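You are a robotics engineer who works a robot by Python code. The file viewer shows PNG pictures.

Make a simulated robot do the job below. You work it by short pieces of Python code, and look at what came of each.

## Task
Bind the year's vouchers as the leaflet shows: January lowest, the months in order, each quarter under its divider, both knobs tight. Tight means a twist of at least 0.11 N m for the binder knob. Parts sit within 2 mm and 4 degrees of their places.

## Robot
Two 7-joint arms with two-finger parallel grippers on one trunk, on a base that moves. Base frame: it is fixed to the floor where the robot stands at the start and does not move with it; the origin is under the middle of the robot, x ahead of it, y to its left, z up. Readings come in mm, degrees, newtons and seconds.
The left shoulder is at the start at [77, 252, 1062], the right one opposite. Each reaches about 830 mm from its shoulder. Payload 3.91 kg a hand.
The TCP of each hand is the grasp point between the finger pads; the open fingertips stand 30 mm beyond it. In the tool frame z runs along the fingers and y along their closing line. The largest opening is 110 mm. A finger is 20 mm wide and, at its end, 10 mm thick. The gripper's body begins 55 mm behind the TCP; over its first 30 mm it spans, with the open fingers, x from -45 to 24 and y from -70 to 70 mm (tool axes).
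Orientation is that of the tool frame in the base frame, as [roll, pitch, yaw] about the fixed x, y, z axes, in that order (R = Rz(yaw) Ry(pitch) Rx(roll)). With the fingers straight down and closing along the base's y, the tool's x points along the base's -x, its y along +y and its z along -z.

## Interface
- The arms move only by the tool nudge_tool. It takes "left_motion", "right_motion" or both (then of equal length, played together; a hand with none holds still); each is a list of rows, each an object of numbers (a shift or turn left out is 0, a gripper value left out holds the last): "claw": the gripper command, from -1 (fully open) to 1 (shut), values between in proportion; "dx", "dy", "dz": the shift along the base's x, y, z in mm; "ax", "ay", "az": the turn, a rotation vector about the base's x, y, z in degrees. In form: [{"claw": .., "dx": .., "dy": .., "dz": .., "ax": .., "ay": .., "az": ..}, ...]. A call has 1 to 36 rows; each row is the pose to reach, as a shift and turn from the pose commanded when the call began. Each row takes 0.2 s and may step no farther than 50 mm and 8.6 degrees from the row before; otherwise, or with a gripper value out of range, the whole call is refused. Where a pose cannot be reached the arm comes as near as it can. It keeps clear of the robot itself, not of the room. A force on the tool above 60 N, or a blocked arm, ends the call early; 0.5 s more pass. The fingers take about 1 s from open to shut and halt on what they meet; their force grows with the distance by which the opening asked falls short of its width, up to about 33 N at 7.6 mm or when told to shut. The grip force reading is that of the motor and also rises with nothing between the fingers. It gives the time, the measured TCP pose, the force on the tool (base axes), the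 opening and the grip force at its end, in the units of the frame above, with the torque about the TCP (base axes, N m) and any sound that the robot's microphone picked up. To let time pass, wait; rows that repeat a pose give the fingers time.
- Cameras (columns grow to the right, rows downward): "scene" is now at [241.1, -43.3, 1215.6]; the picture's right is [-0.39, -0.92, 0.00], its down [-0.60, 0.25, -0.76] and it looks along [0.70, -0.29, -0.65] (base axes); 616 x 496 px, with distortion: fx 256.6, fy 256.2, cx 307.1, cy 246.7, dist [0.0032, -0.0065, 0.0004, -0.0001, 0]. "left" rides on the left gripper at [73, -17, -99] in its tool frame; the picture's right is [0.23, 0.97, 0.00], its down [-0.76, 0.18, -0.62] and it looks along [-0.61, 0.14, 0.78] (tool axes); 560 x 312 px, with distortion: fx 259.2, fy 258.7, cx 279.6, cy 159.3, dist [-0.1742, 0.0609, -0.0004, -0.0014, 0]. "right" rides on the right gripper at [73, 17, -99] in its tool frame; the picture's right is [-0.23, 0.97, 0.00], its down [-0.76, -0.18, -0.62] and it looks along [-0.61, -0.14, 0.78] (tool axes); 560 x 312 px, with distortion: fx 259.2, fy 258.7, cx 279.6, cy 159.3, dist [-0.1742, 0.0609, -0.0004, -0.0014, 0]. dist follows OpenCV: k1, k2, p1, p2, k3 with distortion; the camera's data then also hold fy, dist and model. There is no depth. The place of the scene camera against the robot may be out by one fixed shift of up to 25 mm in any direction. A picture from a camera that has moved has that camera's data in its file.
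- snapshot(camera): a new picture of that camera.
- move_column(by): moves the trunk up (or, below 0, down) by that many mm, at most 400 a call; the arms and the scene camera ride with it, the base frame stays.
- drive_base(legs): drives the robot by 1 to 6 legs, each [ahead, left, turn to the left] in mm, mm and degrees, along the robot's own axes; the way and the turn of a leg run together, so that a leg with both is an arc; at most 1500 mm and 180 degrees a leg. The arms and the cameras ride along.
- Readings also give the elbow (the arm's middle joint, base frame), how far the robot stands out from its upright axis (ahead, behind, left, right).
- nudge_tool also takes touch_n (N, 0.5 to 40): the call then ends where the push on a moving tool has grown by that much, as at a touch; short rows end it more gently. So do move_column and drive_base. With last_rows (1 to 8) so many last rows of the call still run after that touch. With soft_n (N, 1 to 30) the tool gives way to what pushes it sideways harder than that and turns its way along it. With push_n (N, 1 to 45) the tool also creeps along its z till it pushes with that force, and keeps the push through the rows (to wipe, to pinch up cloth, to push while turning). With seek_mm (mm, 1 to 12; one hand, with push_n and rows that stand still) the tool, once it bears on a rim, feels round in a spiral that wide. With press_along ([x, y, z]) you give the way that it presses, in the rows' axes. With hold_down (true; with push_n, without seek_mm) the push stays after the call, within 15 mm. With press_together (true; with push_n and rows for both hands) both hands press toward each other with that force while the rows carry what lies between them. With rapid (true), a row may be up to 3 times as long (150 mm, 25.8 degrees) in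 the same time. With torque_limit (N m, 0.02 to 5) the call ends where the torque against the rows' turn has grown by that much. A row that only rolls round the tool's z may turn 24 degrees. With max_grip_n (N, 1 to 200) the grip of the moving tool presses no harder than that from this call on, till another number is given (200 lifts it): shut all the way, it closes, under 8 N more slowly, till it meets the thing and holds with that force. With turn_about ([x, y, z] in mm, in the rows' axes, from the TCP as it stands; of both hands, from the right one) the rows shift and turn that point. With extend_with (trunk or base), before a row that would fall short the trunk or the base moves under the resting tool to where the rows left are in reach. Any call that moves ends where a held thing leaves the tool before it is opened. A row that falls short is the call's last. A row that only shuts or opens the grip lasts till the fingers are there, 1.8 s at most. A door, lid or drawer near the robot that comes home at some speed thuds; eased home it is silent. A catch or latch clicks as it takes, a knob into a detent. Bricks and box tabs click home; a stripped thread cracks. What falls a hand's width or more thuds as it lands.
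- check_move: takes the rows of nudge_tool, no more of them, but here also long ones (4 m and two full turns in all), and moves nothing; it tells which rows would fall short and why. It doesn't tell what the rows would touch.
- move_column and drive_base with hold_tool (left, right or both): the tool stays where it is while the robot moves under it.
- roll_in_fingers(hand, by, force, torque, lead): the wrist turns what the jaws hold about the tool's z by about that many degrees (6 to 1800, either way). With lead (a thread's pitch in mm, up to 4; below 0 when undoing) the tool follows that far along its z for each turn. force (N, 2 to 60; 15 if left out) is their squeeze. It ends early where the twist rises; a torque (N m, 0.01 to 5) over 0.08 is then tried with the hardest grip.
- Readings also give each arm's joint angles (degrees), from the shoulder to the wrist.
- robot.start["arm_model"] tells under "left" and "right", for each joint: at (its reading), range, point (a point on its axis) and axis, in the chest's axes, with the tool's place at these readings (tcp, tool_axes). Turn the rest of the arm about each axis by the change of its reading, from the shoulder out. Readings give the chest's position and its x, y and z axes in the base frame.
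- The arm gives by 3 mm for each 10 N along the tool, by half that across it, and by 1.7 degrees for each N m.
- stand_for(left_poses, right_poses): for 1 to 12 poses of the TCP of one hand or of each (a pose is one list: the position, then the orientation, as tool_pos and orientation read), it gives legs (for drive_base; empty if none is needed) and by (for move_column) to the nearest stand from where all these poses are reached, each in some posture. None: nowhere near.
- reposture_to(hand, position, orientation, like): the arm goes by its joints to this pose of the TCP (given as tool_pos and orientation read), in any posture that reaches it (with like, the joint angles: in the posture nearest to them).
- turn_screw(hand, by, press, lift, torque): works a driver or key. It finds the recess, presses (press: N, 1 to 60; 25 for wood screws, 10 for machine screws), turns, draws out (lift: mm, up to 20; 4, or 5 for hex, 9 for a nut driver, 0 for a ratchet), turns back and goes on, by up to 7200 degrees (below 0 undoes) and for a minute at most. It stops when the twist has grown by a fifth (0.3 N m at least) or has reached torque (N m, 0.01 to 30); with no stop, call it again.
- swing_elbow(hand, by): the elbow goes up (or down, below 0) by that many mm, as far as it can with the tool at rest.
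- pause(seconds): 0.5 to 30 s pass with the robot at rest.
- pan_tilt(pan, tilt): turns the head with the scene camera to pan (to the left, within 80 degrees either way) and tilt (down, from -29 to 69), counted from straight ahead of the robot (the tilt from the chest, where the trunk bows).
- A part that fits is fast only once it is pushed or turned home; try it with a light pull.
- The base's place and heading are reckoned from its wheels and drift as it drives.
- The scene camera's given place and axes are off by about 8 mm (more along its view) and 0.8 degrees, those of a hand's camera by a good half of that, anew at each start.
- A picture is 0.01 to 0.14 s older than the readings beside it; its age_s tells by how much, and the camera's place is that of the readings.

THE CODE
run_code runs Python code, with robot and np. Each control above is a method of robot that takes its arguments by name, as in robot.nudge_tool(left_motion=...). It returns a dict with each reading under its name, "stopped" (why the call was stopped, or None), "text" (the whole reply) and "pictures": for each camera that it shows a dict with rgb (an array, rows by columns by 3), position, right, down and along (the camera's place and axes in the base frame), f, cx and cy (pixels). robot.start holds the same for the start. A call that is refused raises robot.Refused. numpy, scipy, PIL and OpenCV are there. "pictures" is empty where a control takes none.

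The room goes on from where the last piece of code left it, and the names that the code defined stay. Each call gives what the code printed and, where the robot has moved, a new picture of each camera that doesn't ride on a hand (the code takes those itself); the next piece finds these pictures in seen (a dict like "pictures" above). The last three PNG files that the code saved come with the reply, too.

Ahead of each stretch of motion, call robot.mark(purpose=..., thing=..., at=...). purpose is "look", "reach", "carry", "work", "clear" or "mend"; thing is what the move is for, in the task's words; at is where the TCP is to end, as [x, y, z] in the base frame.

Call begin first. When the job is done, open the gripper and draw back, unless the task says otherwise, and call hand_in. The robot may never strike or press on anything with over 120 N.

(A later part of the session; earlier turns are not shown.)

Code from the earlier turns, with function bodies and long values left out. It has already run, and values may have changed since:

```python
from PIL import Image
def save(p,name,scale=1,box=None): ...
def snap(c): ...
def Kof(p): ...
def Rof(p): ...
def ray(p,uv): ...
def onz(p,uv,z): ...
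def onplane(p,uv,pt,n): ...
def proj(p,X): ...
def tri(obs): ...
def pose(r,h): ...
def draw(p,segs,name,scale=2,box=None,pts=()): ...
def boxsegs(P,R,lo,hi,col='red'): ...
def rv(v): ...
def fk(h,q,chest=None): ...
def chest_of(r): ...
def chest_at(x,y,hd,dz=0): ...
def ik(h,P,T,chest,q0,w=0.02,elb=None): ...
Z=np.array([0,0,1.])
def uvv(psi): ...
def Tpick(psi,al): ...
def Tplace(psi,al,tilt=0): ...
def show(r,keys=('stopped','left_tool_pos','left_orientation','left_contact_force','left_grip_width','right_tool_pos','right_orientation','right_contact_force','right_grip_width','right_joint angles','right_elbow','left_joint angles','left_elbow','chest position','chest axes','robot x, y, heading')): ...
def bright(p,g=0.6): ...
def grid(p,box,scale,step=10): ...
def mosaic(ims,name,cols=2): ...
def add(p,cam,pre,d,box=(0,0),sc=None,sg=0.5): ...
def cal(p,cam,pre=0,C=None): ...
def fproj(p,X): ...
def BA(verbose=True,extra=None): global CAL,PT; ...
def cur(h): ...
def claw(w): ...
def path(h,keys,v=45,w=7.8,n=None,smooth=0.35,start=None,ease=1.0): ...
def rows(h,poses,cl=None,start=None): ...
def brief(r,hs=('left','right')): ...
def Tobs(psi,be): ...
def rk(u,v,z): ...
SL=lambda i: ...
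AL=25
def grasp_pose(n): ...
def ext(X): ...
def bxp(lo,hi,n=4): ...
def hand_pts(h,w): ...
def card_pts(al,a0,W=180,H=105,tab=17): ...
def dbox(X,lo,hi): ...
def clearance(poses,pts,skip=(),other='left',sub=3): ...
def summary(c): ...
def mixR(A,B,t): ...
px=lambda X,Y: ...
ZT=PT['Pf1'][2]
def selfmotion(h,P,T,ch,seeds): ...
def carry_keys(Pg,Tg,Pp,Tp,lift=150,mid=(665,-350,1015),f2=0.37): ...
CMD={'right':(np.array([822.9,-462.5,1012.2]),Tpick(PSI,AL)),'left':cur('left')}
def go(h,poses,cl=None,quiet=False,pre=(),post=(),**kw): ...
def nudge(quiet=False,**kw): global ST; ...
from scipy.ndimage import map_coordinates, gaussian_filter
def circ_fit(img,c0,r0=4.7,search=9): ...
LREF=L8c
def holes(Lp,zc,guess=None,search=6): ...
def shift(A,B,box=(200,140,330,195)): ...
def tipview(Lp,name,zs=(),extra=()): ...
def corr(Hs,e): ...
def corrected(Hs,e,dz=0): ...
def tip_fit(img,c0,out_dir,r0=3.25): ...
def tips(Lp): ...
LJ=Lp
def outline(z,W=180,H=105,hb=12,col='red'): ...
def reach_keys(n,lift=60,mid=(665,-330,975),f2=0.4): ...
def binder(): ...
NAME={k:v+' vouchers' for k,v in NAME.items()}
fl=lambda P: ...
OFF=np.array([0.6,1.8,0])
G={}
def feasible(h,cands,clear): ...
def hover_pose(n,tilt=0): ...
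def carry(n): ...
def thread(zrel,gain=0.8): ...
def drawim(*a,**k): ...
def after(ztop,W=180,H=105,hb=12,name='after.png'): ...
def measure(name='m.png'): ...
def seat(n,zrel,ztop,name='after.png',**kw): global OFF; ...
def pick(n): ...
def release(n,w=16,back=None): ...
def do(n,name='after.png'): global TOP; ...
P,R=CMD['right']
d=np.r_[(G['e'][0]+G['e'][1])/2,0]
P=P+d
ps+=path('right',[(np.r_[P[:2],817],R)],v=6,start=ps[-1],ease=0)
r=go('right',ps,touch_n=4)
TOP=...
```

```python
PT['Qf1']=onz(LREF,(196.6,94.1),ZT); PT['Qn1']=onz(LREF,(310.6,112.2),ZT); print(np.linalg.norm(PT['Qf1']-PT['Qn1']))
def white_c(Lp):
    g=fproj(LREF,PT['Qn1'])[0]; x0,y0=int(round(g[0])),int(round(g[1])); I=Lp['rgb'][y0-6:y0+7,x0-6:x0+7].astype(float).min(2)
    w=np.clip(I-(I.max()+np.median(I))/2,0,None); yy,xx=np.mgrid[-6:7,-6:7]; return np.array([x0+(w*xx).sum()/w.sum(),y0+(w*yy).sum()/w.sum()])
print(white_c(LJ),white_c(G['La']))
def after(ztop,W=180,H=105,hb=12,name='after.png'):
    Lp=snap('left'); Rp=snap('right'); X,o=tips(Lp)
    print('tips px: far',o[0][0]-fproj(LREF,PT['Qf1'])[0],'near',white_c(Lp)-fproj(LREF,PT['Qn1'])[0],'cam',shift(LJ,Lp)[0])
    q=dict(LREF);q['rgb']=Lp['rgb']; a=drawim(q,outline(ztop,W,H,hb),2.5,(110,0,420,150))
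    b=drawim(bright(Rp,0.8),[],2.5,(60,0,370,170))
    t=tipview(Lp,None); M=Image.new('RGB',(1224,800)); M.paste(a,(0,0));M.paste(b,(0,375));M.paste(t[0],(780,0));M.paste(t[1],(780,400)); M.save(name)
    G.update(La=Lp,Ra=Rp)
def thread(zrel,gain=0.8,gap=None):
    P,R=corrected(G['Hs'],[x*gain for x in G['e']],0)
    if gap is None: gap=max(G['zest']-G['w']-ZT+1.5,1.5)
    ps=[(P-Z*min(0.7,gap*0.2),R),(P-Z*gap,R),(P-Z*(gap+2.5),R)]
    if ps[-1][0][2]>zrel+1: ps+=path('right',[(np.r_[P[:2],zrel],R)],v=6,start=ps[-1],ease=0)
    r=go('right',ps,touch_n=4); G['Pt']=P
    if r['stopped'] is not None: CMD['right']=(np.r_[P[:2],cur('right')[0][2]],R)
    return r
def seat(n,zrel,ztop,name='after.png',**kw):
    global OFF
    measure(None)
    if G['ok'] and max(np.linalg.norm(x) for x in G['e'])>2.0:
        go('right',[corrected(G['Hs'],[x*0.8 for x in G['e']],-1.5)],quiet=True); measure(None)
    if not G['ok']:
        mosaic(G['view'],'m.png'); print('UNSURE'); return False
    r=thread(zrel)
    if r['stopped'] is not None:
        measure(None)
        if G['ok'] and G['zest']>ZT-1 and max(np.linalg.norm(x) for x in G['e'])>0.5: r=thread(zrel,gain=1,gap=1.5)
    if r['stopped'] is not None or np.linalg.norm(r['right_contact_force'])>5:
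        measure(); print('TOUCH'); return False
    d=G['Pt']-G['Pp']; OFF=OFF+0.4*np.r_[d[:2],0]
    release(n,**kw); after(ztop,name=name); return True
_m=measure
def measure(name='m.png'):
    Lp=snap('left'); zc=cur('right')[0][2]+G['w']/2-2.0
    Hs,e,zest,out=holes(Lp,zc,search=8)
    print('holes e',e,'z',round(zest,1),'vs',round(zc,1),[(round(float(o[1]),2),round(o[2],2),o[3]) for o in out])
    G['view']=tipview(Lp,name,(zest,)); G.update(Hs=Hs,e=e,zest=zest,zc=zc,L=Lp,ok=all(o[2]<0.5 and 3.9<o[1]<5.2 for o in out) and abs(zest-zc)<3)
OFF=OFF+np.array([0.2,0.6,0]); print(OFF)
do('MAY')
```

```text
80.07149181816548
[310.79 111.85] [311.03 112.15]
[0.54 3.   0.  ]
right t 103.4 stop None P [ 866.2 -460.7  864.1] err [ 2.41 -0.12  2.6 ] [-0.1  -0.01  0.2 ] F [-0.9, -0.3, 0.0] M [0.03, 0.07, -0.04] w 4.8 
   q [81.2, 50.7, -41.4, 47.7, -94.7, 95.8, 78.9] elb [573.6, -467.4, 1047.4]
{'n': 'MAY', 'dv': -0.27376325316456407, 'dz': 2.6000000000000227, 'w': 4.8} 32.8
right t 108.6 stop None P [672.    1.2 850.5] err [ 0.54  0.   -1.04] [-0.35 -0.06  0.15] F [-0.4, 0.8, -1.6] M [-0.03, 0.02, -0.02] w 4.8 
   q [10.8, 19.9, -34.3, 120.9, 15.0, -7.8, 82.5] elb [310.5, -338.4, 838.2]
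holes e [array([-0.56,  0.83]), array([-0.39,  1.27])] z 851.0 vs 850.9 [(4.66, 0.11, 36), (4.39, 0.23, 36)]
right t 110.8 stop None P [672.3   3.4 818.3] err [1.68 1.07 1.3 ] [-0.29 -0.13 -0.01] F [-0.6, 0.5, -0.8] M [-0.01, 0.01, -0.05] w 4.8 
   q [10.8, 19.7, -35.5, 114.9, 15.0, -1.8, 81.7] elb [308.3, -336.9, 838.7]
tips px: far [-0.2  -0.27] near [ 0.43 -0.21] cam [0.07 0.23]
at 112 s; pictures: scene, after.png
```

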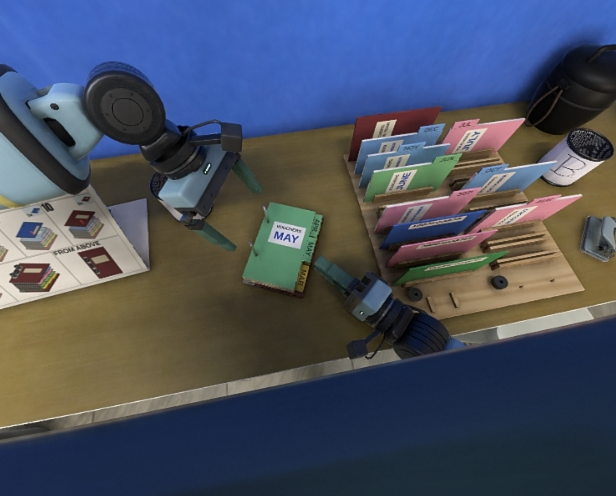

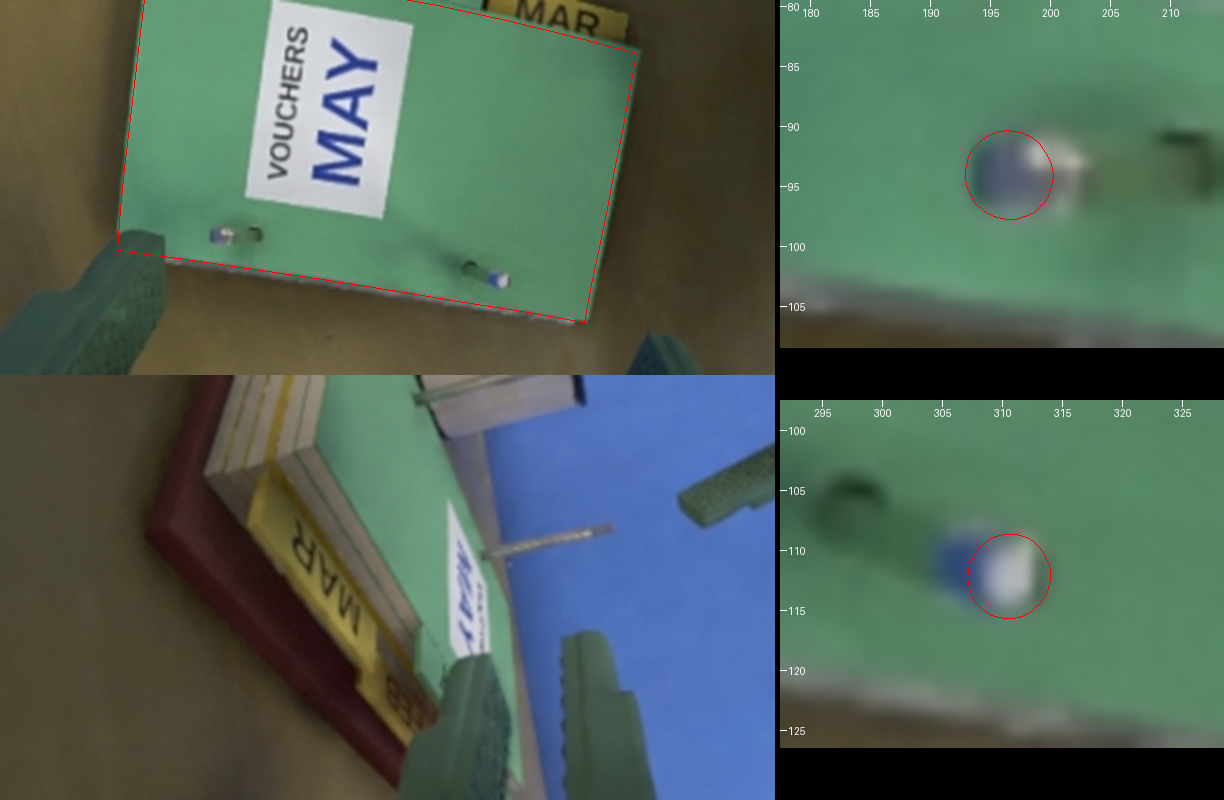

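```python
save(bright(seen['scene'],0.6),'s.png',10,(420,130,530,220))
CMD['right']=(CMD['right'][0]+[0,0,1.5],CMD['right'][1])
do('JUN')
```

```text
right t 118.5 stop None P [ 810.  -263.2  861. ] err [ 0.44  2.   -0.5 ] [-0.21  0.17  0.18] F [-0.7, 0.6, -0.3] M [0.04, 0.01, -0.02] w 4.5 
   q [118.2, 57.4, -116.4, 91.7, -63.3, 55.0, 110.8] elb [576.4, -489.8, 1154.4]
{'n': 'JUN', 'dv': 1.9653428089664833, 'dz': -0.5, 'w': 4.5} 33.4
right t 124.4 stop None P [672.3   1.7 849.7] err [-1.07 -1.41 -1.69] [-0.   -0.14  0.05] F [-0.6, 0.5, -0.8] M [-0.03, 0.03, 0.0] w 4.5 
   q [11.7, 20.7, -35.3, 120.9, 5.8, -7.5, 92.4] elb [310.3, -337.6, 839.0]
holes e [array([0.88, 1.14]), array([0.91, 1.21])] z 849.8 vs 850.0 [(4.52, 0.15, 36), (4.47, 0.19, 36)]
NOTE ["stopped in row 5 (right hand): the force on the tool changed by as much as was asked; the commanded pose now lies on the row's line, as far along as the tool got"]
right t 125.9 stop stopped in row 5 (right hand): the force on the tool changed by as much as was asked; the commanded pose now lies on the row's line, as far along as the tool got P [673.5   3.6 844.8] err [-0.51 -0.5  27.8 ] [ 0.07 -0.07  0.21] F [-1.0, 0.3, -1.8] M [-0.05, 0.04, 0.0] w 4.5 
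   q [11.8, 20.4, -35.6, 119.9, 5.9, -6.8, 92.1] elb [310.7, -341.5, 834.3]
holes e [array([ 0.17, -0.82]), array([ 0.14, -0.9 ])] z 845.6 vs 845.0 [(4.39, 0.09, 36), (4.69, 0.39, 35)]
NOTE ["stopped in row 6 (right hand): the force on the tool changed by as much as was asked; the commanded pose now lies on the row's line, as far along as the tool got"]
right t 127.7 stop stopped in row 6 (right hand): the force on the tool changed by as much as was asked; the commanded pose now lies on the row's line, as far along as the tool got P [675.1   4.  834.9] err [ 0.86  0.81 17.9 ] [ 0.07 -0.21  0.25] F [-1.1, 0.8, -0.7] M [-0.03, 0.05, 0.03] w 4.5 
   q [12.0, 20.5, -35.8, 117.8, 6.3, -4.7, 91.8] elb [313.5, -342.9, 839.7]
holes e [array([-3.57,  1.57]), array([-3.37,  2.09])] z 837.9 vs 835.2 [(6.18, 0.55, 32), (5.4, 0.79, 36)]
TOUCH
at 128 s; pictures: scene, s.png, m.png
```

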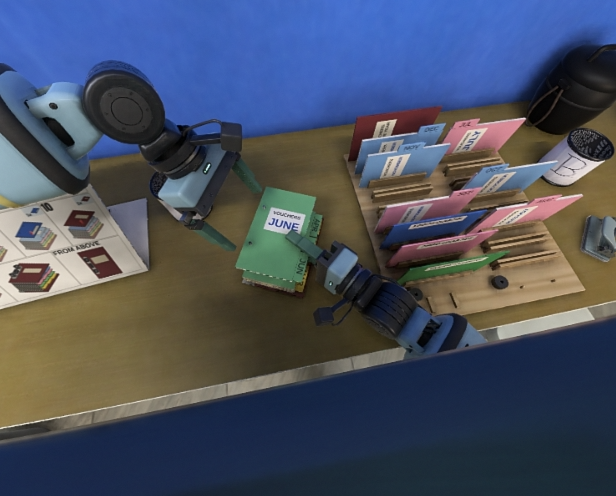

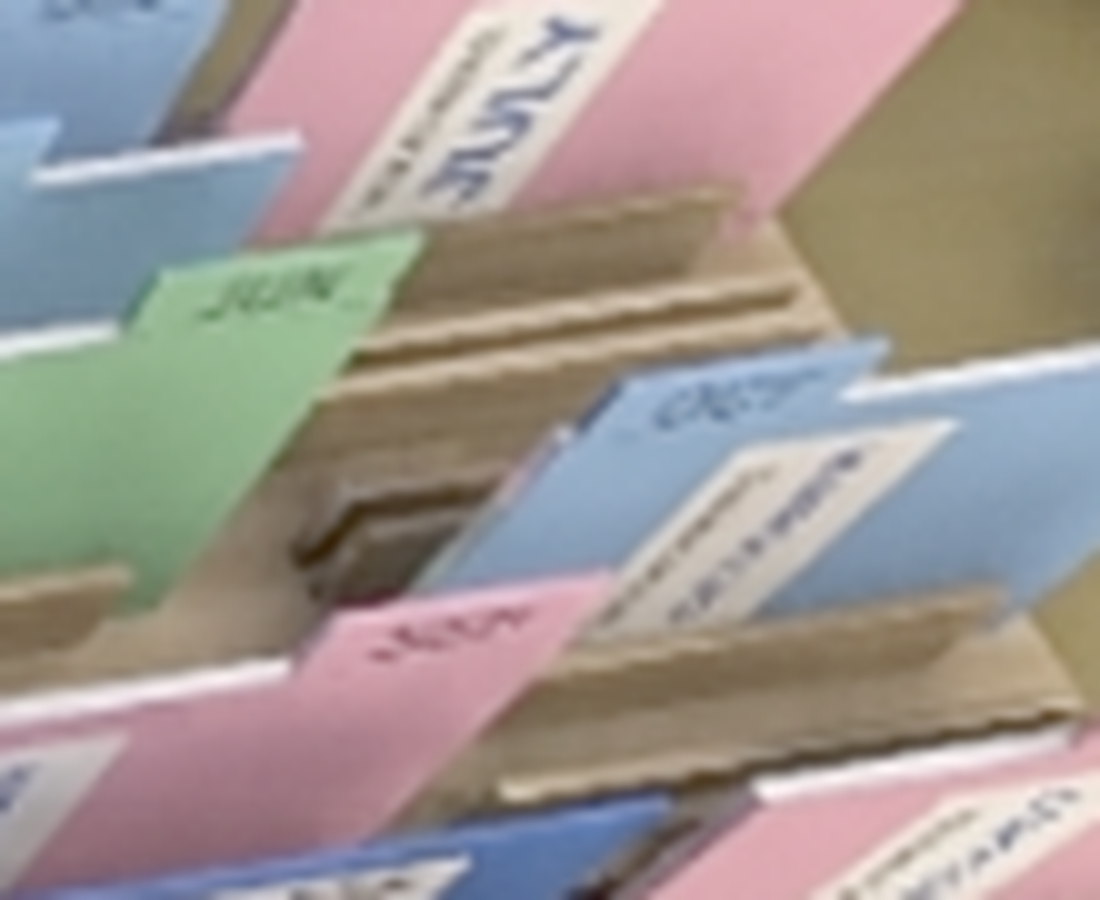

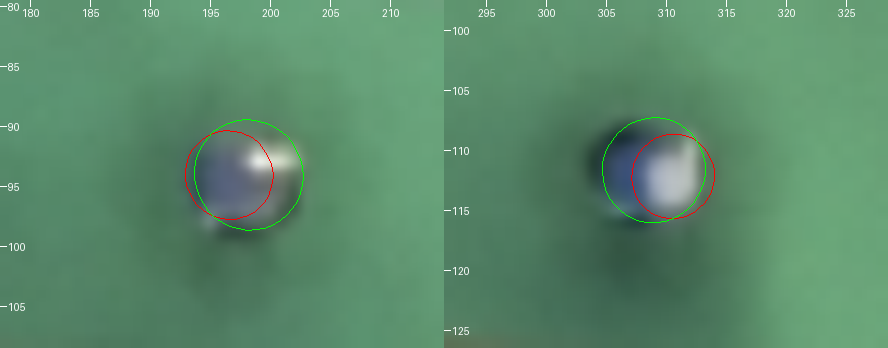

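```python
P,R=CMD['right']; P=P+[0,-0.3,0]
r=go('right',path('right',[(np.r_[P[:2],817],R)],v=6,start=CMD['right'],ease=0),touch_n=6)
if r['stopped'] is None: release('JUN'); TOP+=4.65; after(TOP)
else: measure()
```

```text
right t 128.8 stop None P [674.6   3.3 816.6] err [ 0.36  0.41 -0.4 ] [-0.01 -0.42  0.05] F [-1.0, -0.7, -0.7] M [0.04, 0.0, 0.0] w 4.5 
   q [12.0, 20.2, -36.2, 114.4, 6.3, -1.4, 91.3] elb [313.1, -338.7, 836.2]
tips px: far [-0.24 -0.07] near [0.28 0.04] cam [0.07 0.17]
at 130 s; pictures: scene, after.png
```

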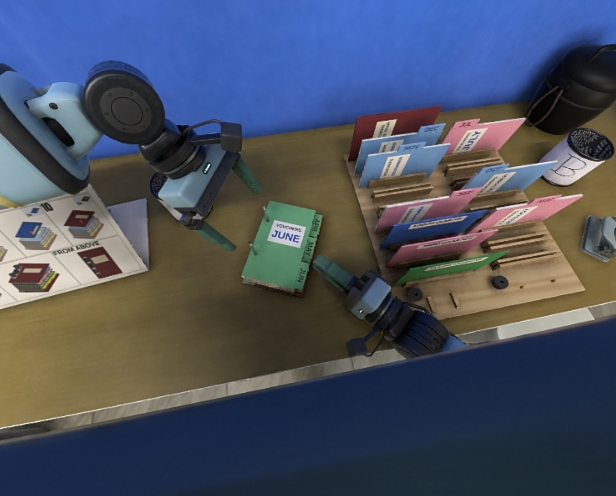

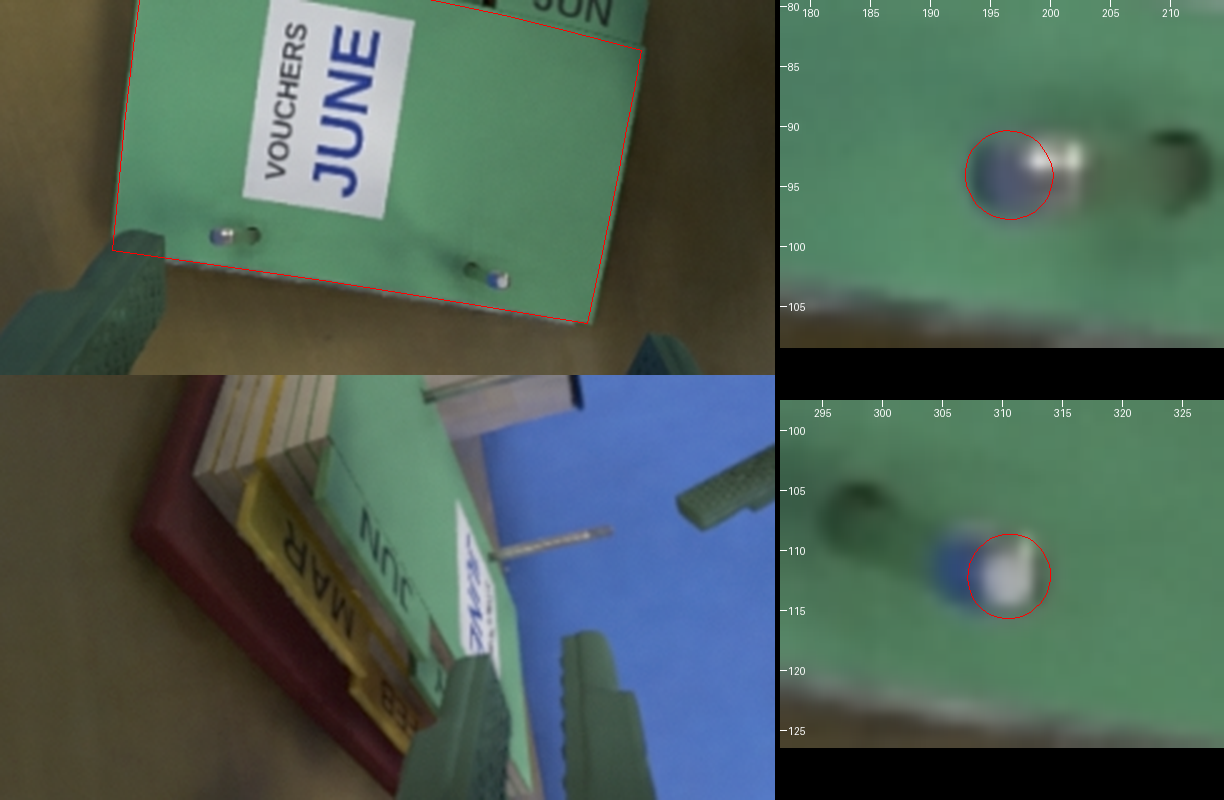

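```python
BIAS=np.array([0.15,-0.5])
def thread(zrel,gain=0.8,gap=None):
    P,R=corrected(G['Hs'],[x*gain+(BIAS if gap is None else 0) for x in G['e']],0)
    if gap is None: gap=max(G['zest']-G['w']-ZT+1.5,1.5)
    ps=[(P-Z*min(0.7,gap*0.2),R),(P-Z*gap,R),(P-Z*(gap+2.5),R)]
    if ps[-1][0][2]>zrel+1: ps+=path('right',[(np.r_[P[:2],zrel],R)],v=6,start=ps[-1],ease=0)
    r=go('right',ps,touch_n=5); G['Pt']=P
    if r['stopped'] is not None: CMD['right']=(np.r_[P[:2],cur('right')[0][2]+0.5],R)
    return r
do('Q2')
```

```text
right t 136.2 stop None P [ 600.9 -277.3  861.2] err [ 0.17  1.04 -0.3 ] [-0.19 -0.19  0.32] F [1.7, 0.0, 0.7] M [-0.07, -0.08, -0.08] w 1.9 
   q [99.8, 89.7, -100.9, 135.2, -89.5, 54.3, 129.2] elb [404.2, -568.3, 1139.4]
{'n': 'Q2', 'dv': 1.0226635717072774, 'dz': -0.2999999999999545, 'w': 1.9} 32.8
right t 141.7 stop None P [673.6   3.8 852.2] err [0.9  0.58 2.11] [-0.22 -0.21  0.15] F [-0.3, -0.6, -0.9] M [-0.01, 0.04, -0.05] w 1.7 
   q [13.8, 22.9, -38.1, 121.0, -15.1, -8.3, 115.0] elb [327.8, -350.1, 839.9]
holes e [array([ 0.4 , -1.09]), array([ 0.52, -0.77])] z 850.9 vs 851.2 [(4.73, 0.22, 31), (4.75, 0.36, 34)]
right t 143.7 stop None P [674.    1.8 818.9] err [ 1.11 -0.38  1.9 ] [-0.36 -0.2  -0.11] F [0.8, 0.0, -0.2] M [-0.01, 0.05, 0.01] w 1.7 
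   q [11.8, 20.5, -36.4, 115.0, -15.9, -2.1, 113.5] elb [312.4, -341.5, 840.3]
tips px: far [-0.39  0.22] near [0.16 0.27] cam [0.11 0.36]
at 145 s; pictures: scene, after.png
```

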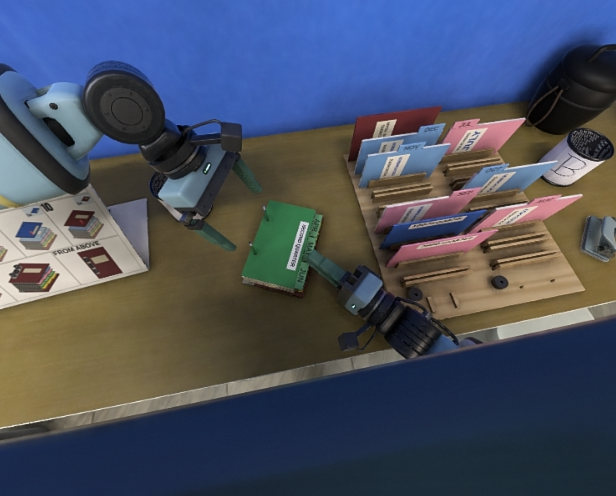

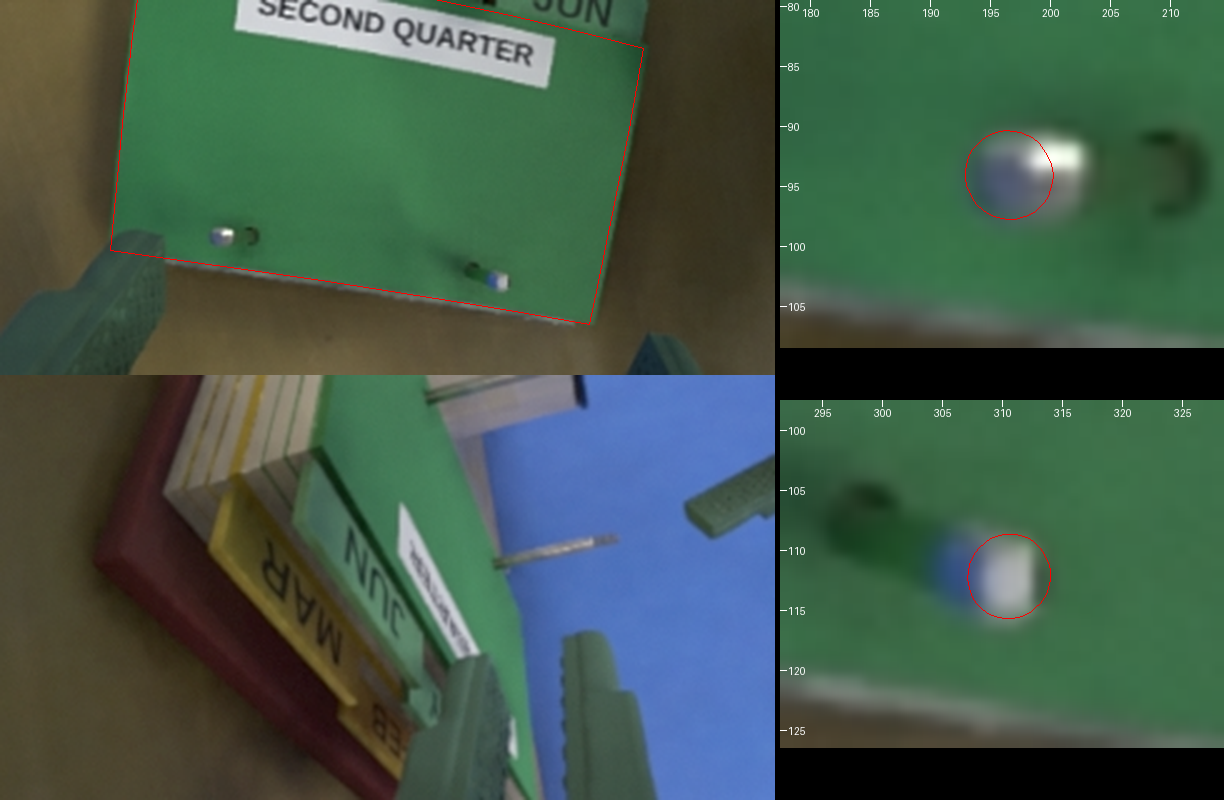

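```python
CMD['right']=(CMD['right'][0]+[0.5,0,0.8],CMD['right'][1]); OFF=OFF+[0.5,0,0]
do('JUL'); save(bright(snap('scene'),0.7),'s.png',5,(340,90,616,335))
```

```text
right t 151.5 stop None P [ 907.1 -456.4  860.5] err [ 1.55  1.55 -1.  ] [-0.29 -0.2   0.22] F [-0.1, 0.2, -0.3] M [0.05, -0.02, -0.05] w 4.6 
   q [-66.0, 146.5, 9.9, 20.1, 11.8, 82.5, 54.3] elb [645.5, -399.7, 1116.1]
{'n': 'JUL', 'dv': 1.4496194303281171, 'dz': -1.0, 'w': 4.6} 33.0
right t 156.8 stop None P [674.1   6.2 851.4] err [ 0.37  3.05 -0.04] [-0.35 -0.06  0.05] F [0.2, -0.1, -0.6] M [-0.02, 0.04, -0.05] w 4.6 
   q [15.6, 24.4, -40.6, 120.8, -29.8, -9.6, 130.8] elb [335.6, -359.0, 843.0]
holes e [array([-0.21, -2.14]), array([-0.27, -2.3 ])] z 849.9 vs 851.7 [(4.46, 0.15, 36), (4.37, 0.06, 36)]
holes e [array([-0.2 ,  0.09]), array([-0.26, -0.05])] z 848.5 vs 849.4 [(4.45, 0.1, 36), (4.46, 0.07, 36)]
right t 159.5 stop None P [674.1   2.  817.6] err [0.27 1.3  0.6 ] [ 0.14 -0.29 -0.08] F [0.3, 2.6, 0.7] M [0.09, -0.02, 0.01] w 4.6 
   q [12.4, 21.1, -36.9, 114.4, -30.9, -1.3, 129.3] elb [316.1, -344.0, 836.6]
tips px: far [-0.19  0.25] near [0.34 0.03] cam [0.04 0.32]
at 161 s; pictures: scene, after.png, s.png
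```

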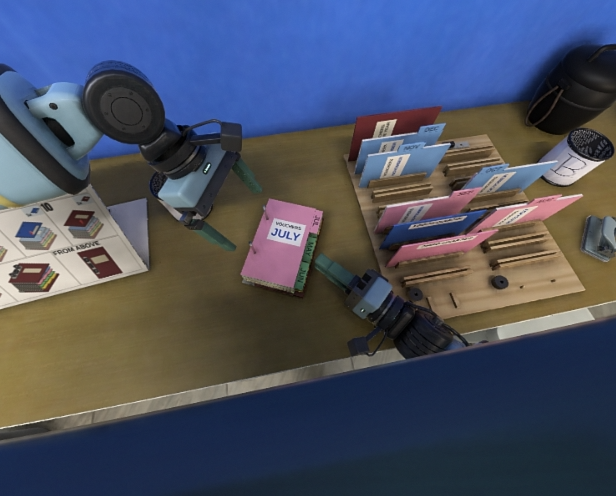

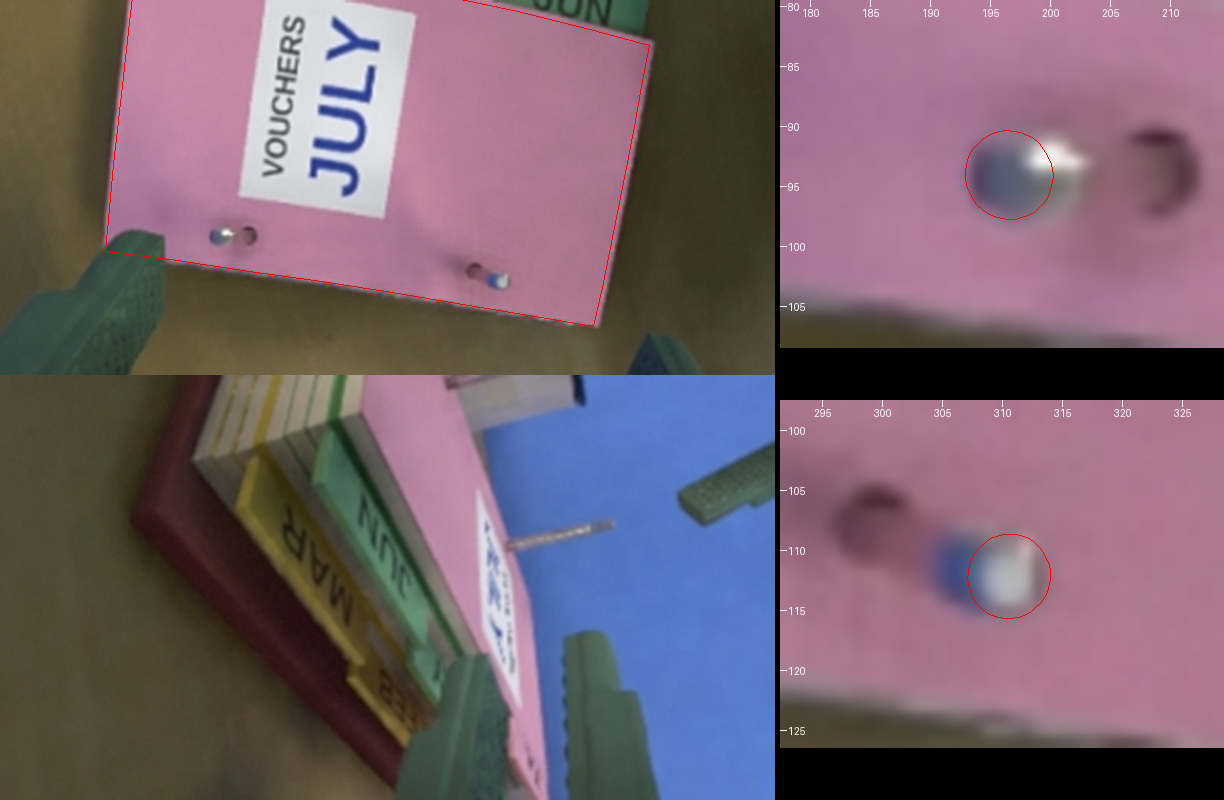

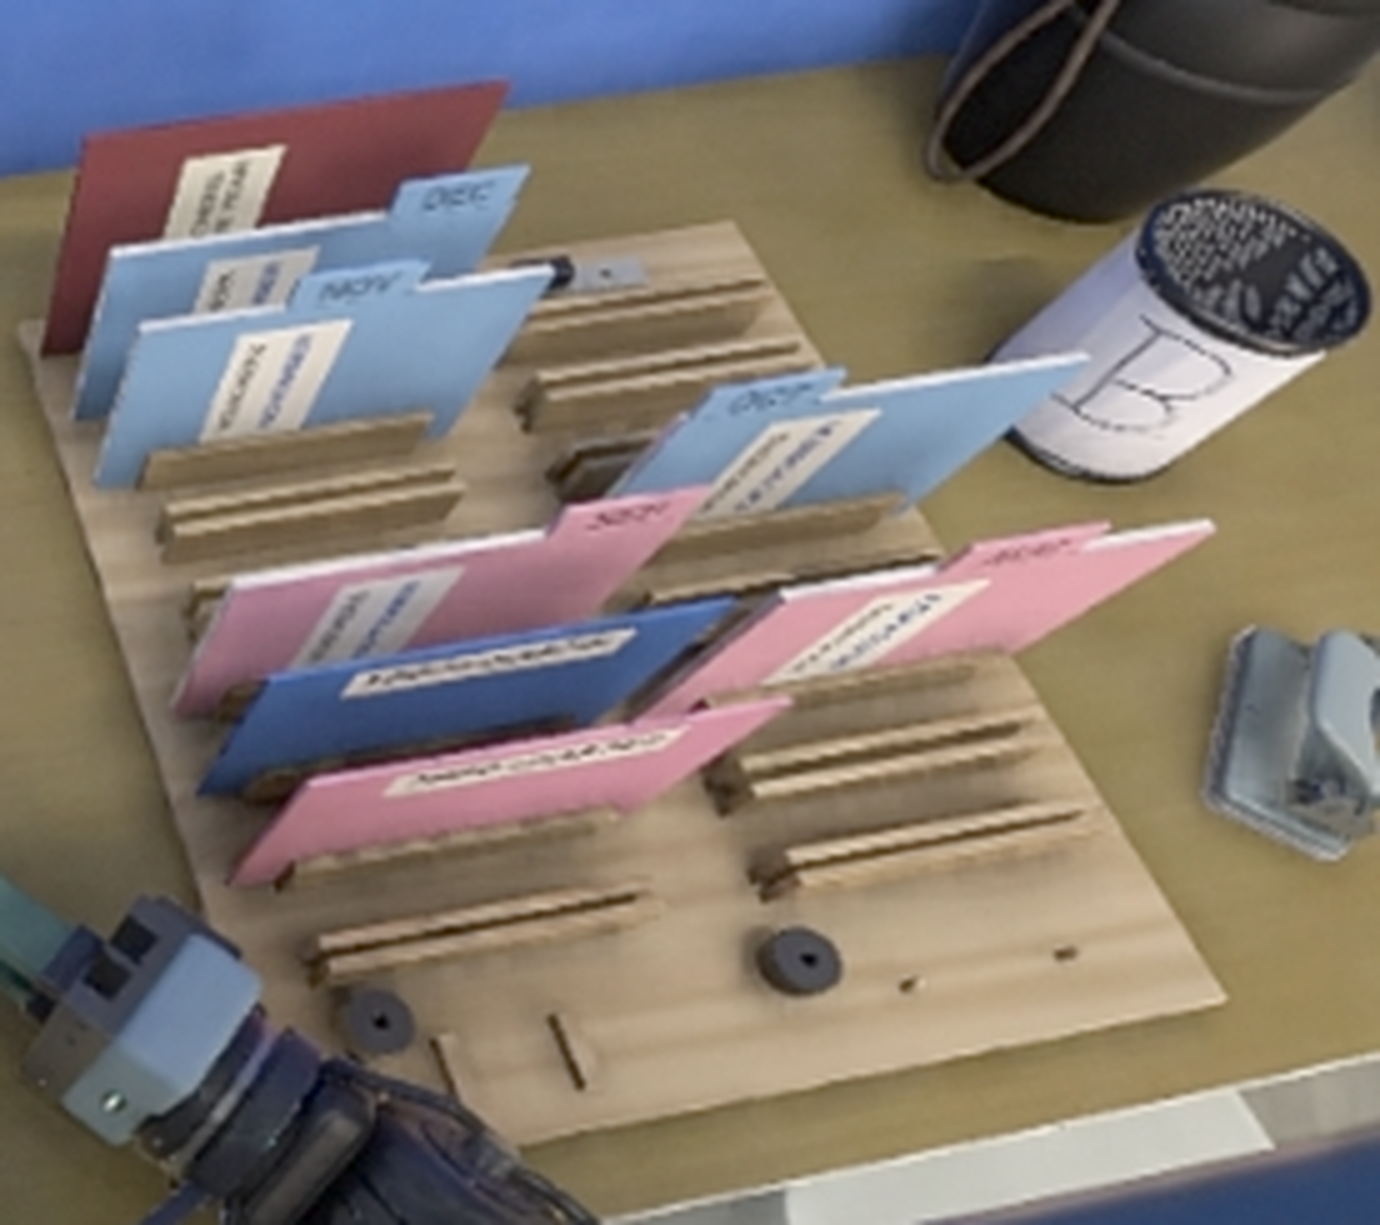

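```python
def top_height(Lp,z0,W=180):
    M,ps,u,v=binder(); I=Lp['rgb'].astype(float); out=[]; cz=LREF['position'][2]
    for vv in (-25,-50,-75):
        e=[]
        for s in (1,-1):
            aa=np.arange(W/2-8,W/2+8,0.1); X=M+np.outer(aa*s,u)+v*vv; X[:,2]=z0; px=fproj(LREF,X)
            pr=np.stack([map_coordinates(I[...,k],[px[:,1],px[:,0]],order=1) for k in range(3)],1)
            d=np.linalg.norm(pr-pr[:15].mean(0),axis=1); e.append(aa[np.argmax(d>0.5*d[-15:].mean())])
        out.append(round(cz-(cz-z0)*W/sum(e),1))
    return out
print(top_height(LJ,760),top_height(G['La'],TOP),TOP)
```

```text
[np.float64(760.7), np.float64(760.1), np.float64(760.1)] [np.float64(795.9), np.float64(795.8), np.float64(783.5)] 791.5999999999999
at 161 s; pictures: none, as the robot has not moved
```

```python
TOP=795.5
def release(n,w=16,back=None):
    back=back or (68 if NAME[n].endswith('vouchers') else 52)
    P,R=CMD['right']; up=(w-G['w'])/2; P1=P+Z*up; Pb=P1-R[:,2]*back
    robot.mark(purpose='clear',thing=NAME[n],at=fl(Pb))
    ps=[(P+Z*up*0.6,R),(P1,R)]+path('right',[(Pb,R)],v=25,start=(P1,R))
    return go('right',ps,cl=claw(w),quiet=True)
def do(n,name='after.png'):
    global TOP
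    th=2.5 if n[0]=='Q' else 5.0
    zrel=max(817,TOP+th/2+18)
    pick(n); carry(n)
    ok=seat(n,zrel,TOP+th,name=name,w=th+10)
    if ok: TOP+=th; print('top',TOP,top_height(G['La'],TOP))
    return ok
do('AUG')
```

```text
right t 166.7 stop None P [ 696.7 -471.1  860.9] err [-0.02 -0.01 -0.6 ] [ 0.12 -0.36  0.13] F [2.4, 0.3, 0.7] M [0.02, -0.16, -0.02] w 4.6 
   q [-28.5, 91.9, 32.0, 93.9, -63.2, 67.8, 84.7] elb [416.4, -572.0, 1144.9]
{'n': 'AUG', 'dv': -0.010248168600019512, 'dz': -0.6000000000000227, 'w': 4.6} 32.9
right t 172.3 stop None P [672.    2.2 852.6] err [-0.72 -0.08  1.16] [-0.07 -0.21  0.15] F [0.3, -0.2, -0.7] M [-0.03, 0.04, -0.03] w 4.5 
   q [16.0, 25.9, -41.2, 121.5, -33.6, -10.0, 135.7] elb [340.1, -366.2, 848.2]
holes e [array([0.37, 0.99]), array([0.58, 1.53])] z 853.2 vs 852.9 [(4.8, 0.14, 36), (4.49, 0.12, 36)]
right t 174.3 stop None P [672.6   3.6 817.9] err [-0.09  0.47  0.9 ] [-0.14  0.   -0.24] F [-0.9, 0.8, -0.4] M [-0.02, 0.04, -0.01] w 4.5 
   q [11.9, 20.7, -37.1, 115.0, -36.0, -2.6, 133.7] elb [314.6, -343.1, 837.8]
tips px: far [-0.1  0.3] near [ 0.33 -0.01] cam [0.03 0.39]
top 800.5 [np.float64(800.7), np.float64(800.5), np.float64(790.9)]
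at 176 s; pictures: scene, after.png
```

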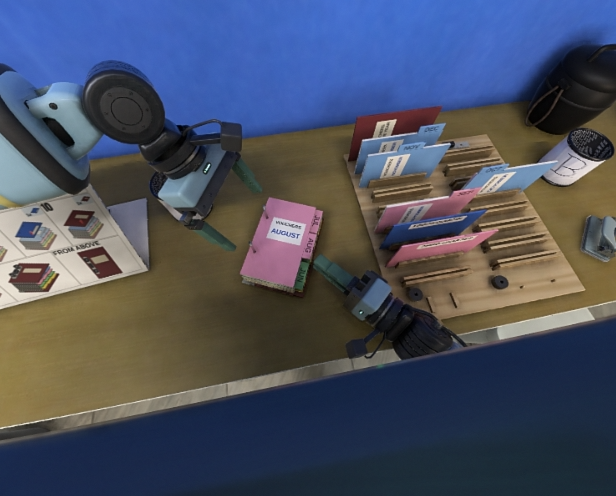

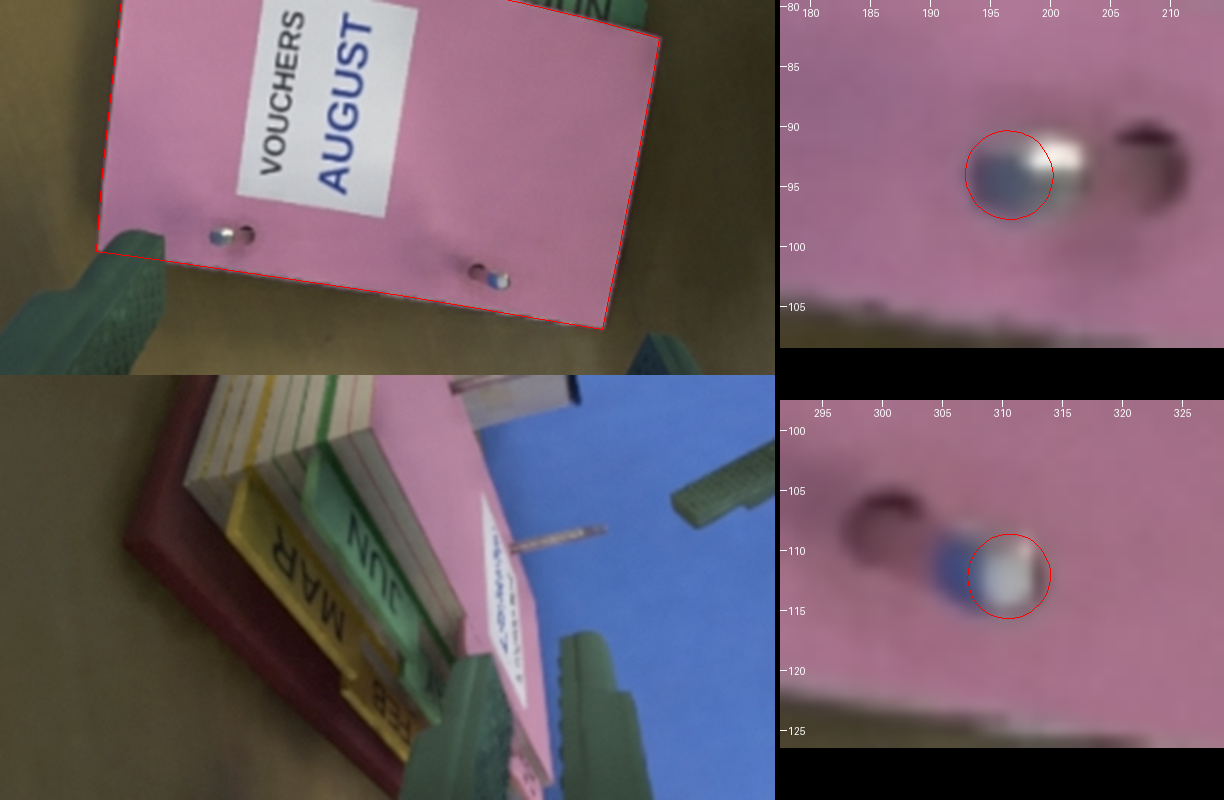

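```python
do('SEP')
```

```text
right t 181.0 stop None P [ 727.1 -269.5  862.1] err [1.07 0.95 0.6 ] [ 0.21 -0.08  0.26] F [0.8, -0.5, -0.5] M [-0.05, -0.01, -0.02] w 4.5 
   q [82.6, 71.5, -72.7, 111.7, -83.6, 65.7, 123.5] elb [491.5, -537.4, 1088.5]
{'n': 'SEP', 'dv': 0.8831084888484598, 'dz': 0.6000000000000227, 'w': 4.5} 32.7
right t 186.2 stop None P [671.    2.8 852.4] err [-1.99  1.19  1.01] [-0.42  0.01  0.05] F [-0.3, 0.5, -0.4] M [0.01, 0.0, 0.0] w 4.5 
   q [17.7, 27.7, -43.8, 121.6, -43.7, -12.0, 146.8] elb [348.3, -375.6, 852.2]
holes e [array([ 3.68, -0.61]), array([ 3.73, -0.48])] z 851.5 vs 852.6 [(4.32, 0.17, 36), (4.36, 0.15, 36)]
holes e [array([ 0.39, -0.08]), array([0.44, 0.07])] z 849.6 vs 851.0 [(4.5, 0.17, 36), (4.46, 0.13, 36)]
right t 188.8 stop None P [674.8   0.9 819.9] err [-1.34  0.07 -1.1 ] [-0.36 -0.2   0.16] F [-3.8, -0.1, -0.8] M [-0.02, 0.02, 0.18] w 4.4 
   q [13.5, 22.6, -38.4, 115.3, -46.5, -3.5, 145.9] elb [322.1, -351.2, 839.3]
tips px: far [-0.24  0.29] near [0.34 0.04] cam [0.1  0.59]
top 805.5 [np.float64(805.6), np.float64(805.7), np.float64(795.4)]
at 190 s; pictures: scene, after.png
```

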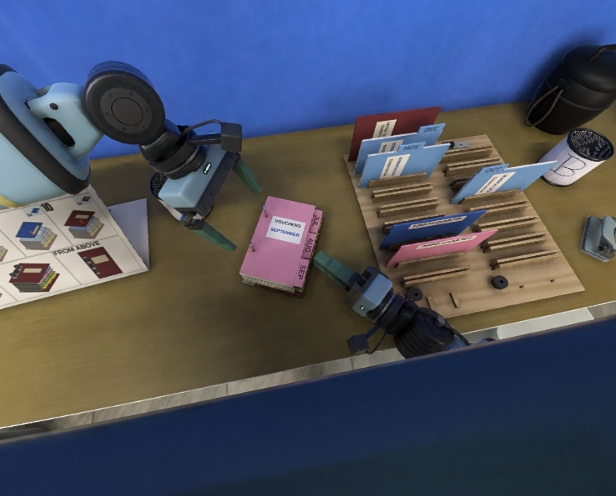

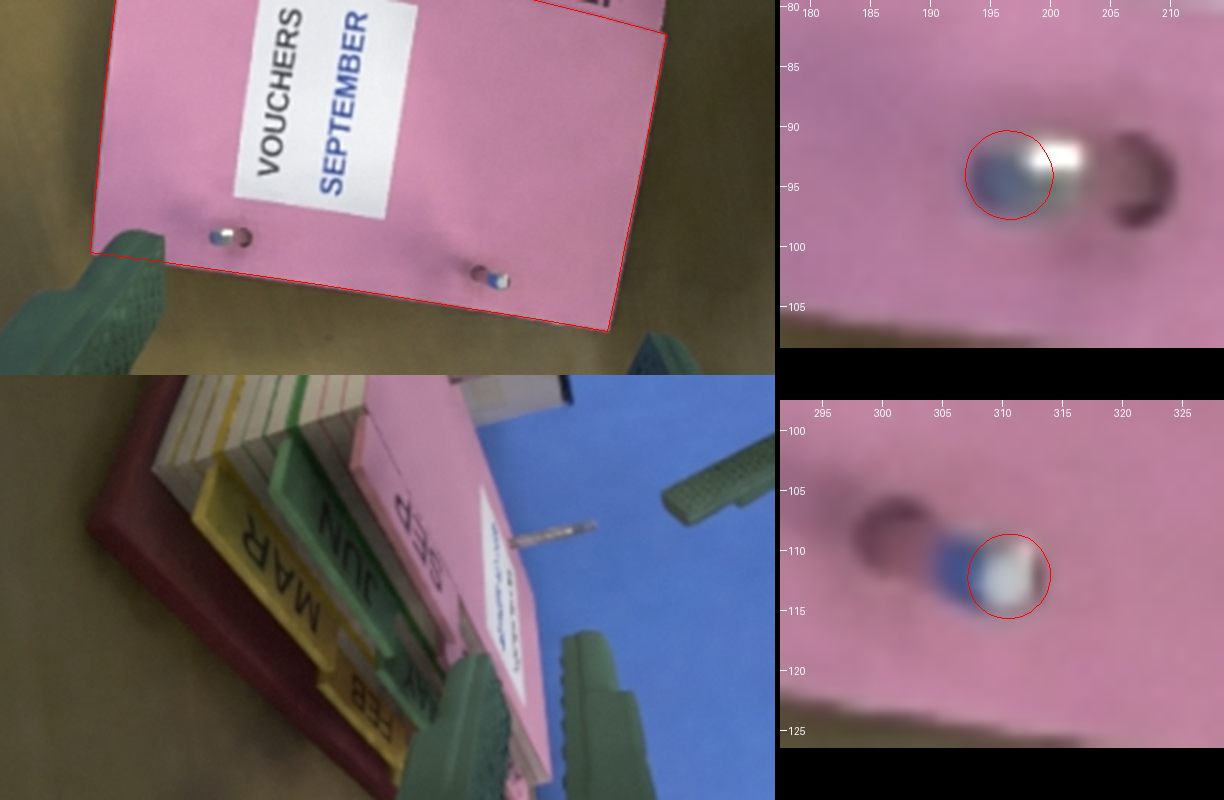

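```python
do('Q3')
```

```text
right t 195.6 stop None P [ 642.2 -274.9  861.2] err [-0.29  0.81 -0.3 ] [ 0.22 -0.35  0.23] F [0.2, 0.5, 0.5] M [-0.02, -0.08, -0.01] w 1.6 
   q [65.2, 83.2, -61.6, 127.9, -87.6, 59.5, 127.5] elb [432.2, -561.5, 1111.9]
{'n': 'Q3', 'dv': 0.8246792633744776, 'dz': -0.2999999999999545, 'w': 1.6} 32.8
right t 200.9 stop None P [673.6   2.7 850.3] err [-0.84  0.8   0.36] [-0.29 -0.14 -0.05] F [-0.2, -0.3, -0.2] M [-0.02, 0.04, 0.03] w 1.5 
   q [17.9, 27.4, -43.5, 120.8, -44.6, -11.3, 148.0] elb [350.2, -372.2, 847.4]
holes e [array([0.11, 0.89]), array([0.19, 1.09])] z 847.7 vs 849.1 [(4.45, 0.12, 36), (4.4, 0.14, 36)]
right t 202.7 stop None P [675.1   3.7 824.3] err [ 0.6   1.38 -0.45] [-0.08 -0.21  0.2 ] F [0.5, 0.1, -0.9] M [-0.02, -0.02, 0.01] w 1.5 
   q [14.3, 23.2, -39.3, 116.0, -47.1, -4.6, 147.1] elb [326.7, -351.4, 841.6]
tips px: far [-0.23  0.08] near [0.33 0.12] cam [0.16 0.61]
top 808.0 [np.float64(807.6), np.float64(807.9), np.float64(798.1)]
at 204 s; pictures: scene, after.png
```

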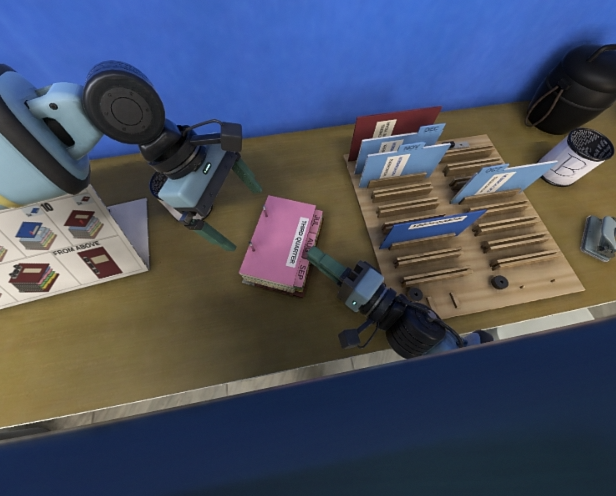

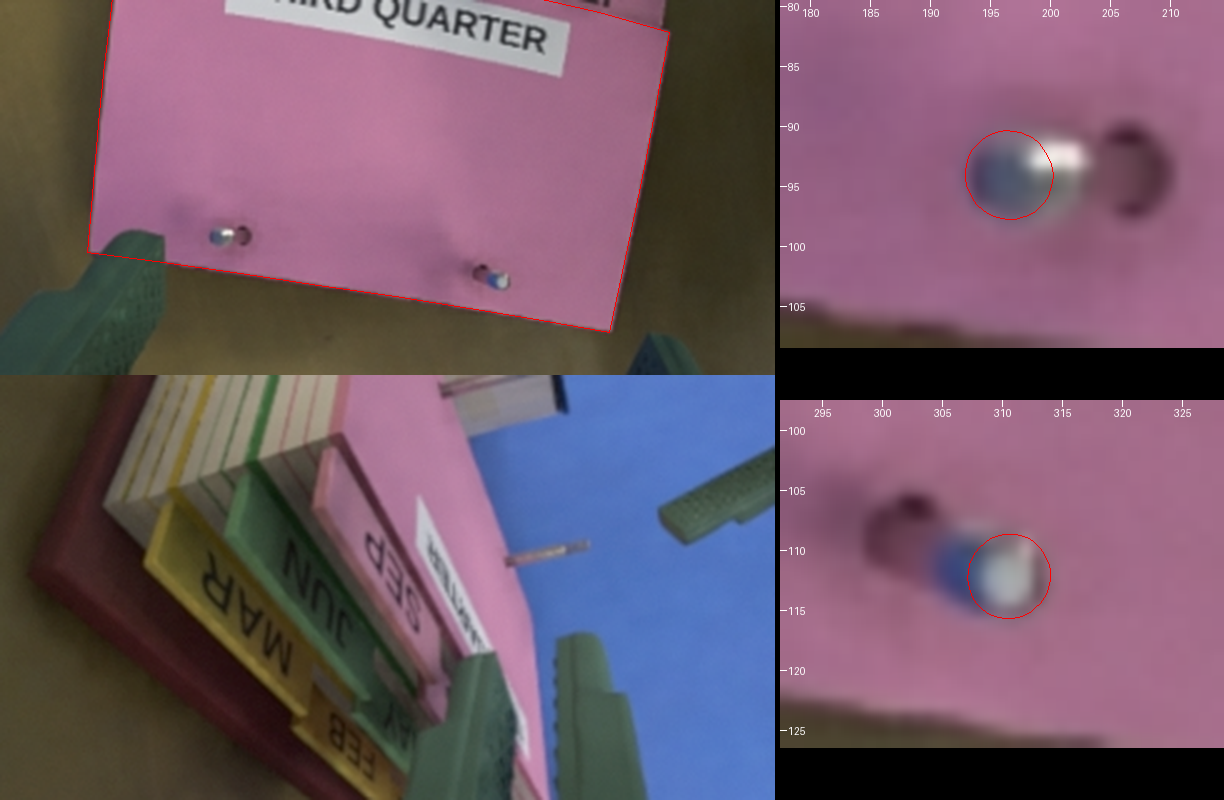

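```python
do('OCT')
```

```text
right t 209.8 stop None P [ 779.9 -464.5  861.2] err [-0.35  1.33 -0.3 ] [ 0.21 -0.17  0.22] F [1.2, -0.1, 0.3] M [-0.01, -0.11, -0.06] w 4.4 
   q [-44.4, 111.7, 36.8, 76.0, -43.9, 62.9, 75.2] elb [514.9, -530.9, 1183.3]
{'n': 'OCT', 'dv': 1.3525570141877625, 'dz': -0.2999999999999545, 'w': 4.4} 32.9
right t 215.1 stop None P [674.1   3.4 851.7] err [-0.71  1.46  0.36] [-0.36 -0.21  0.15] F [-0.7, -0.1, -1.1] M [-0.03, 0.01, -0.01] w 4.4 
   q [18.6, 27.6, -44.2, 120.8, -44.7, -11.9, 148.2] elb [351.0, -371.1, 848.2]
holes e [array([-0.25, -2.56]), array([-0.05, -2.04])] z 849.7 vs 851.9 [(4.49, 0.11, 36), (4.45, 0.06, 36)]
holes e [array([-0.58,  0.62]), array([-0.71,  0.3 ])] z 848.5 vs 850.8 [(4.44, 0.08, 36), (4.4, 0.08, 36)]
right t 217.5 stop None P [674.5   2.1 826.9] err [ 0.41  2.01 -1.6 ] [-0.29 -0.28  0.11] F [-1.5, 0.6, -0.6] M [0.0, 0.03, 0.14] w 4.4 
   q [14.4, 23.7, -39.6, 116.6, -47.4, -5.2, 147.7] elb [329.3, -357.5, 841.7]
tips px: far [-0.41 -0.38] near [ 0.37 -0.03] cam [0.14 0.46]
top 813.0 [np.float64(813.1), np.float64(813.1), np.float64(803.6)]
at 219 s; pictures: scene, after.png
```

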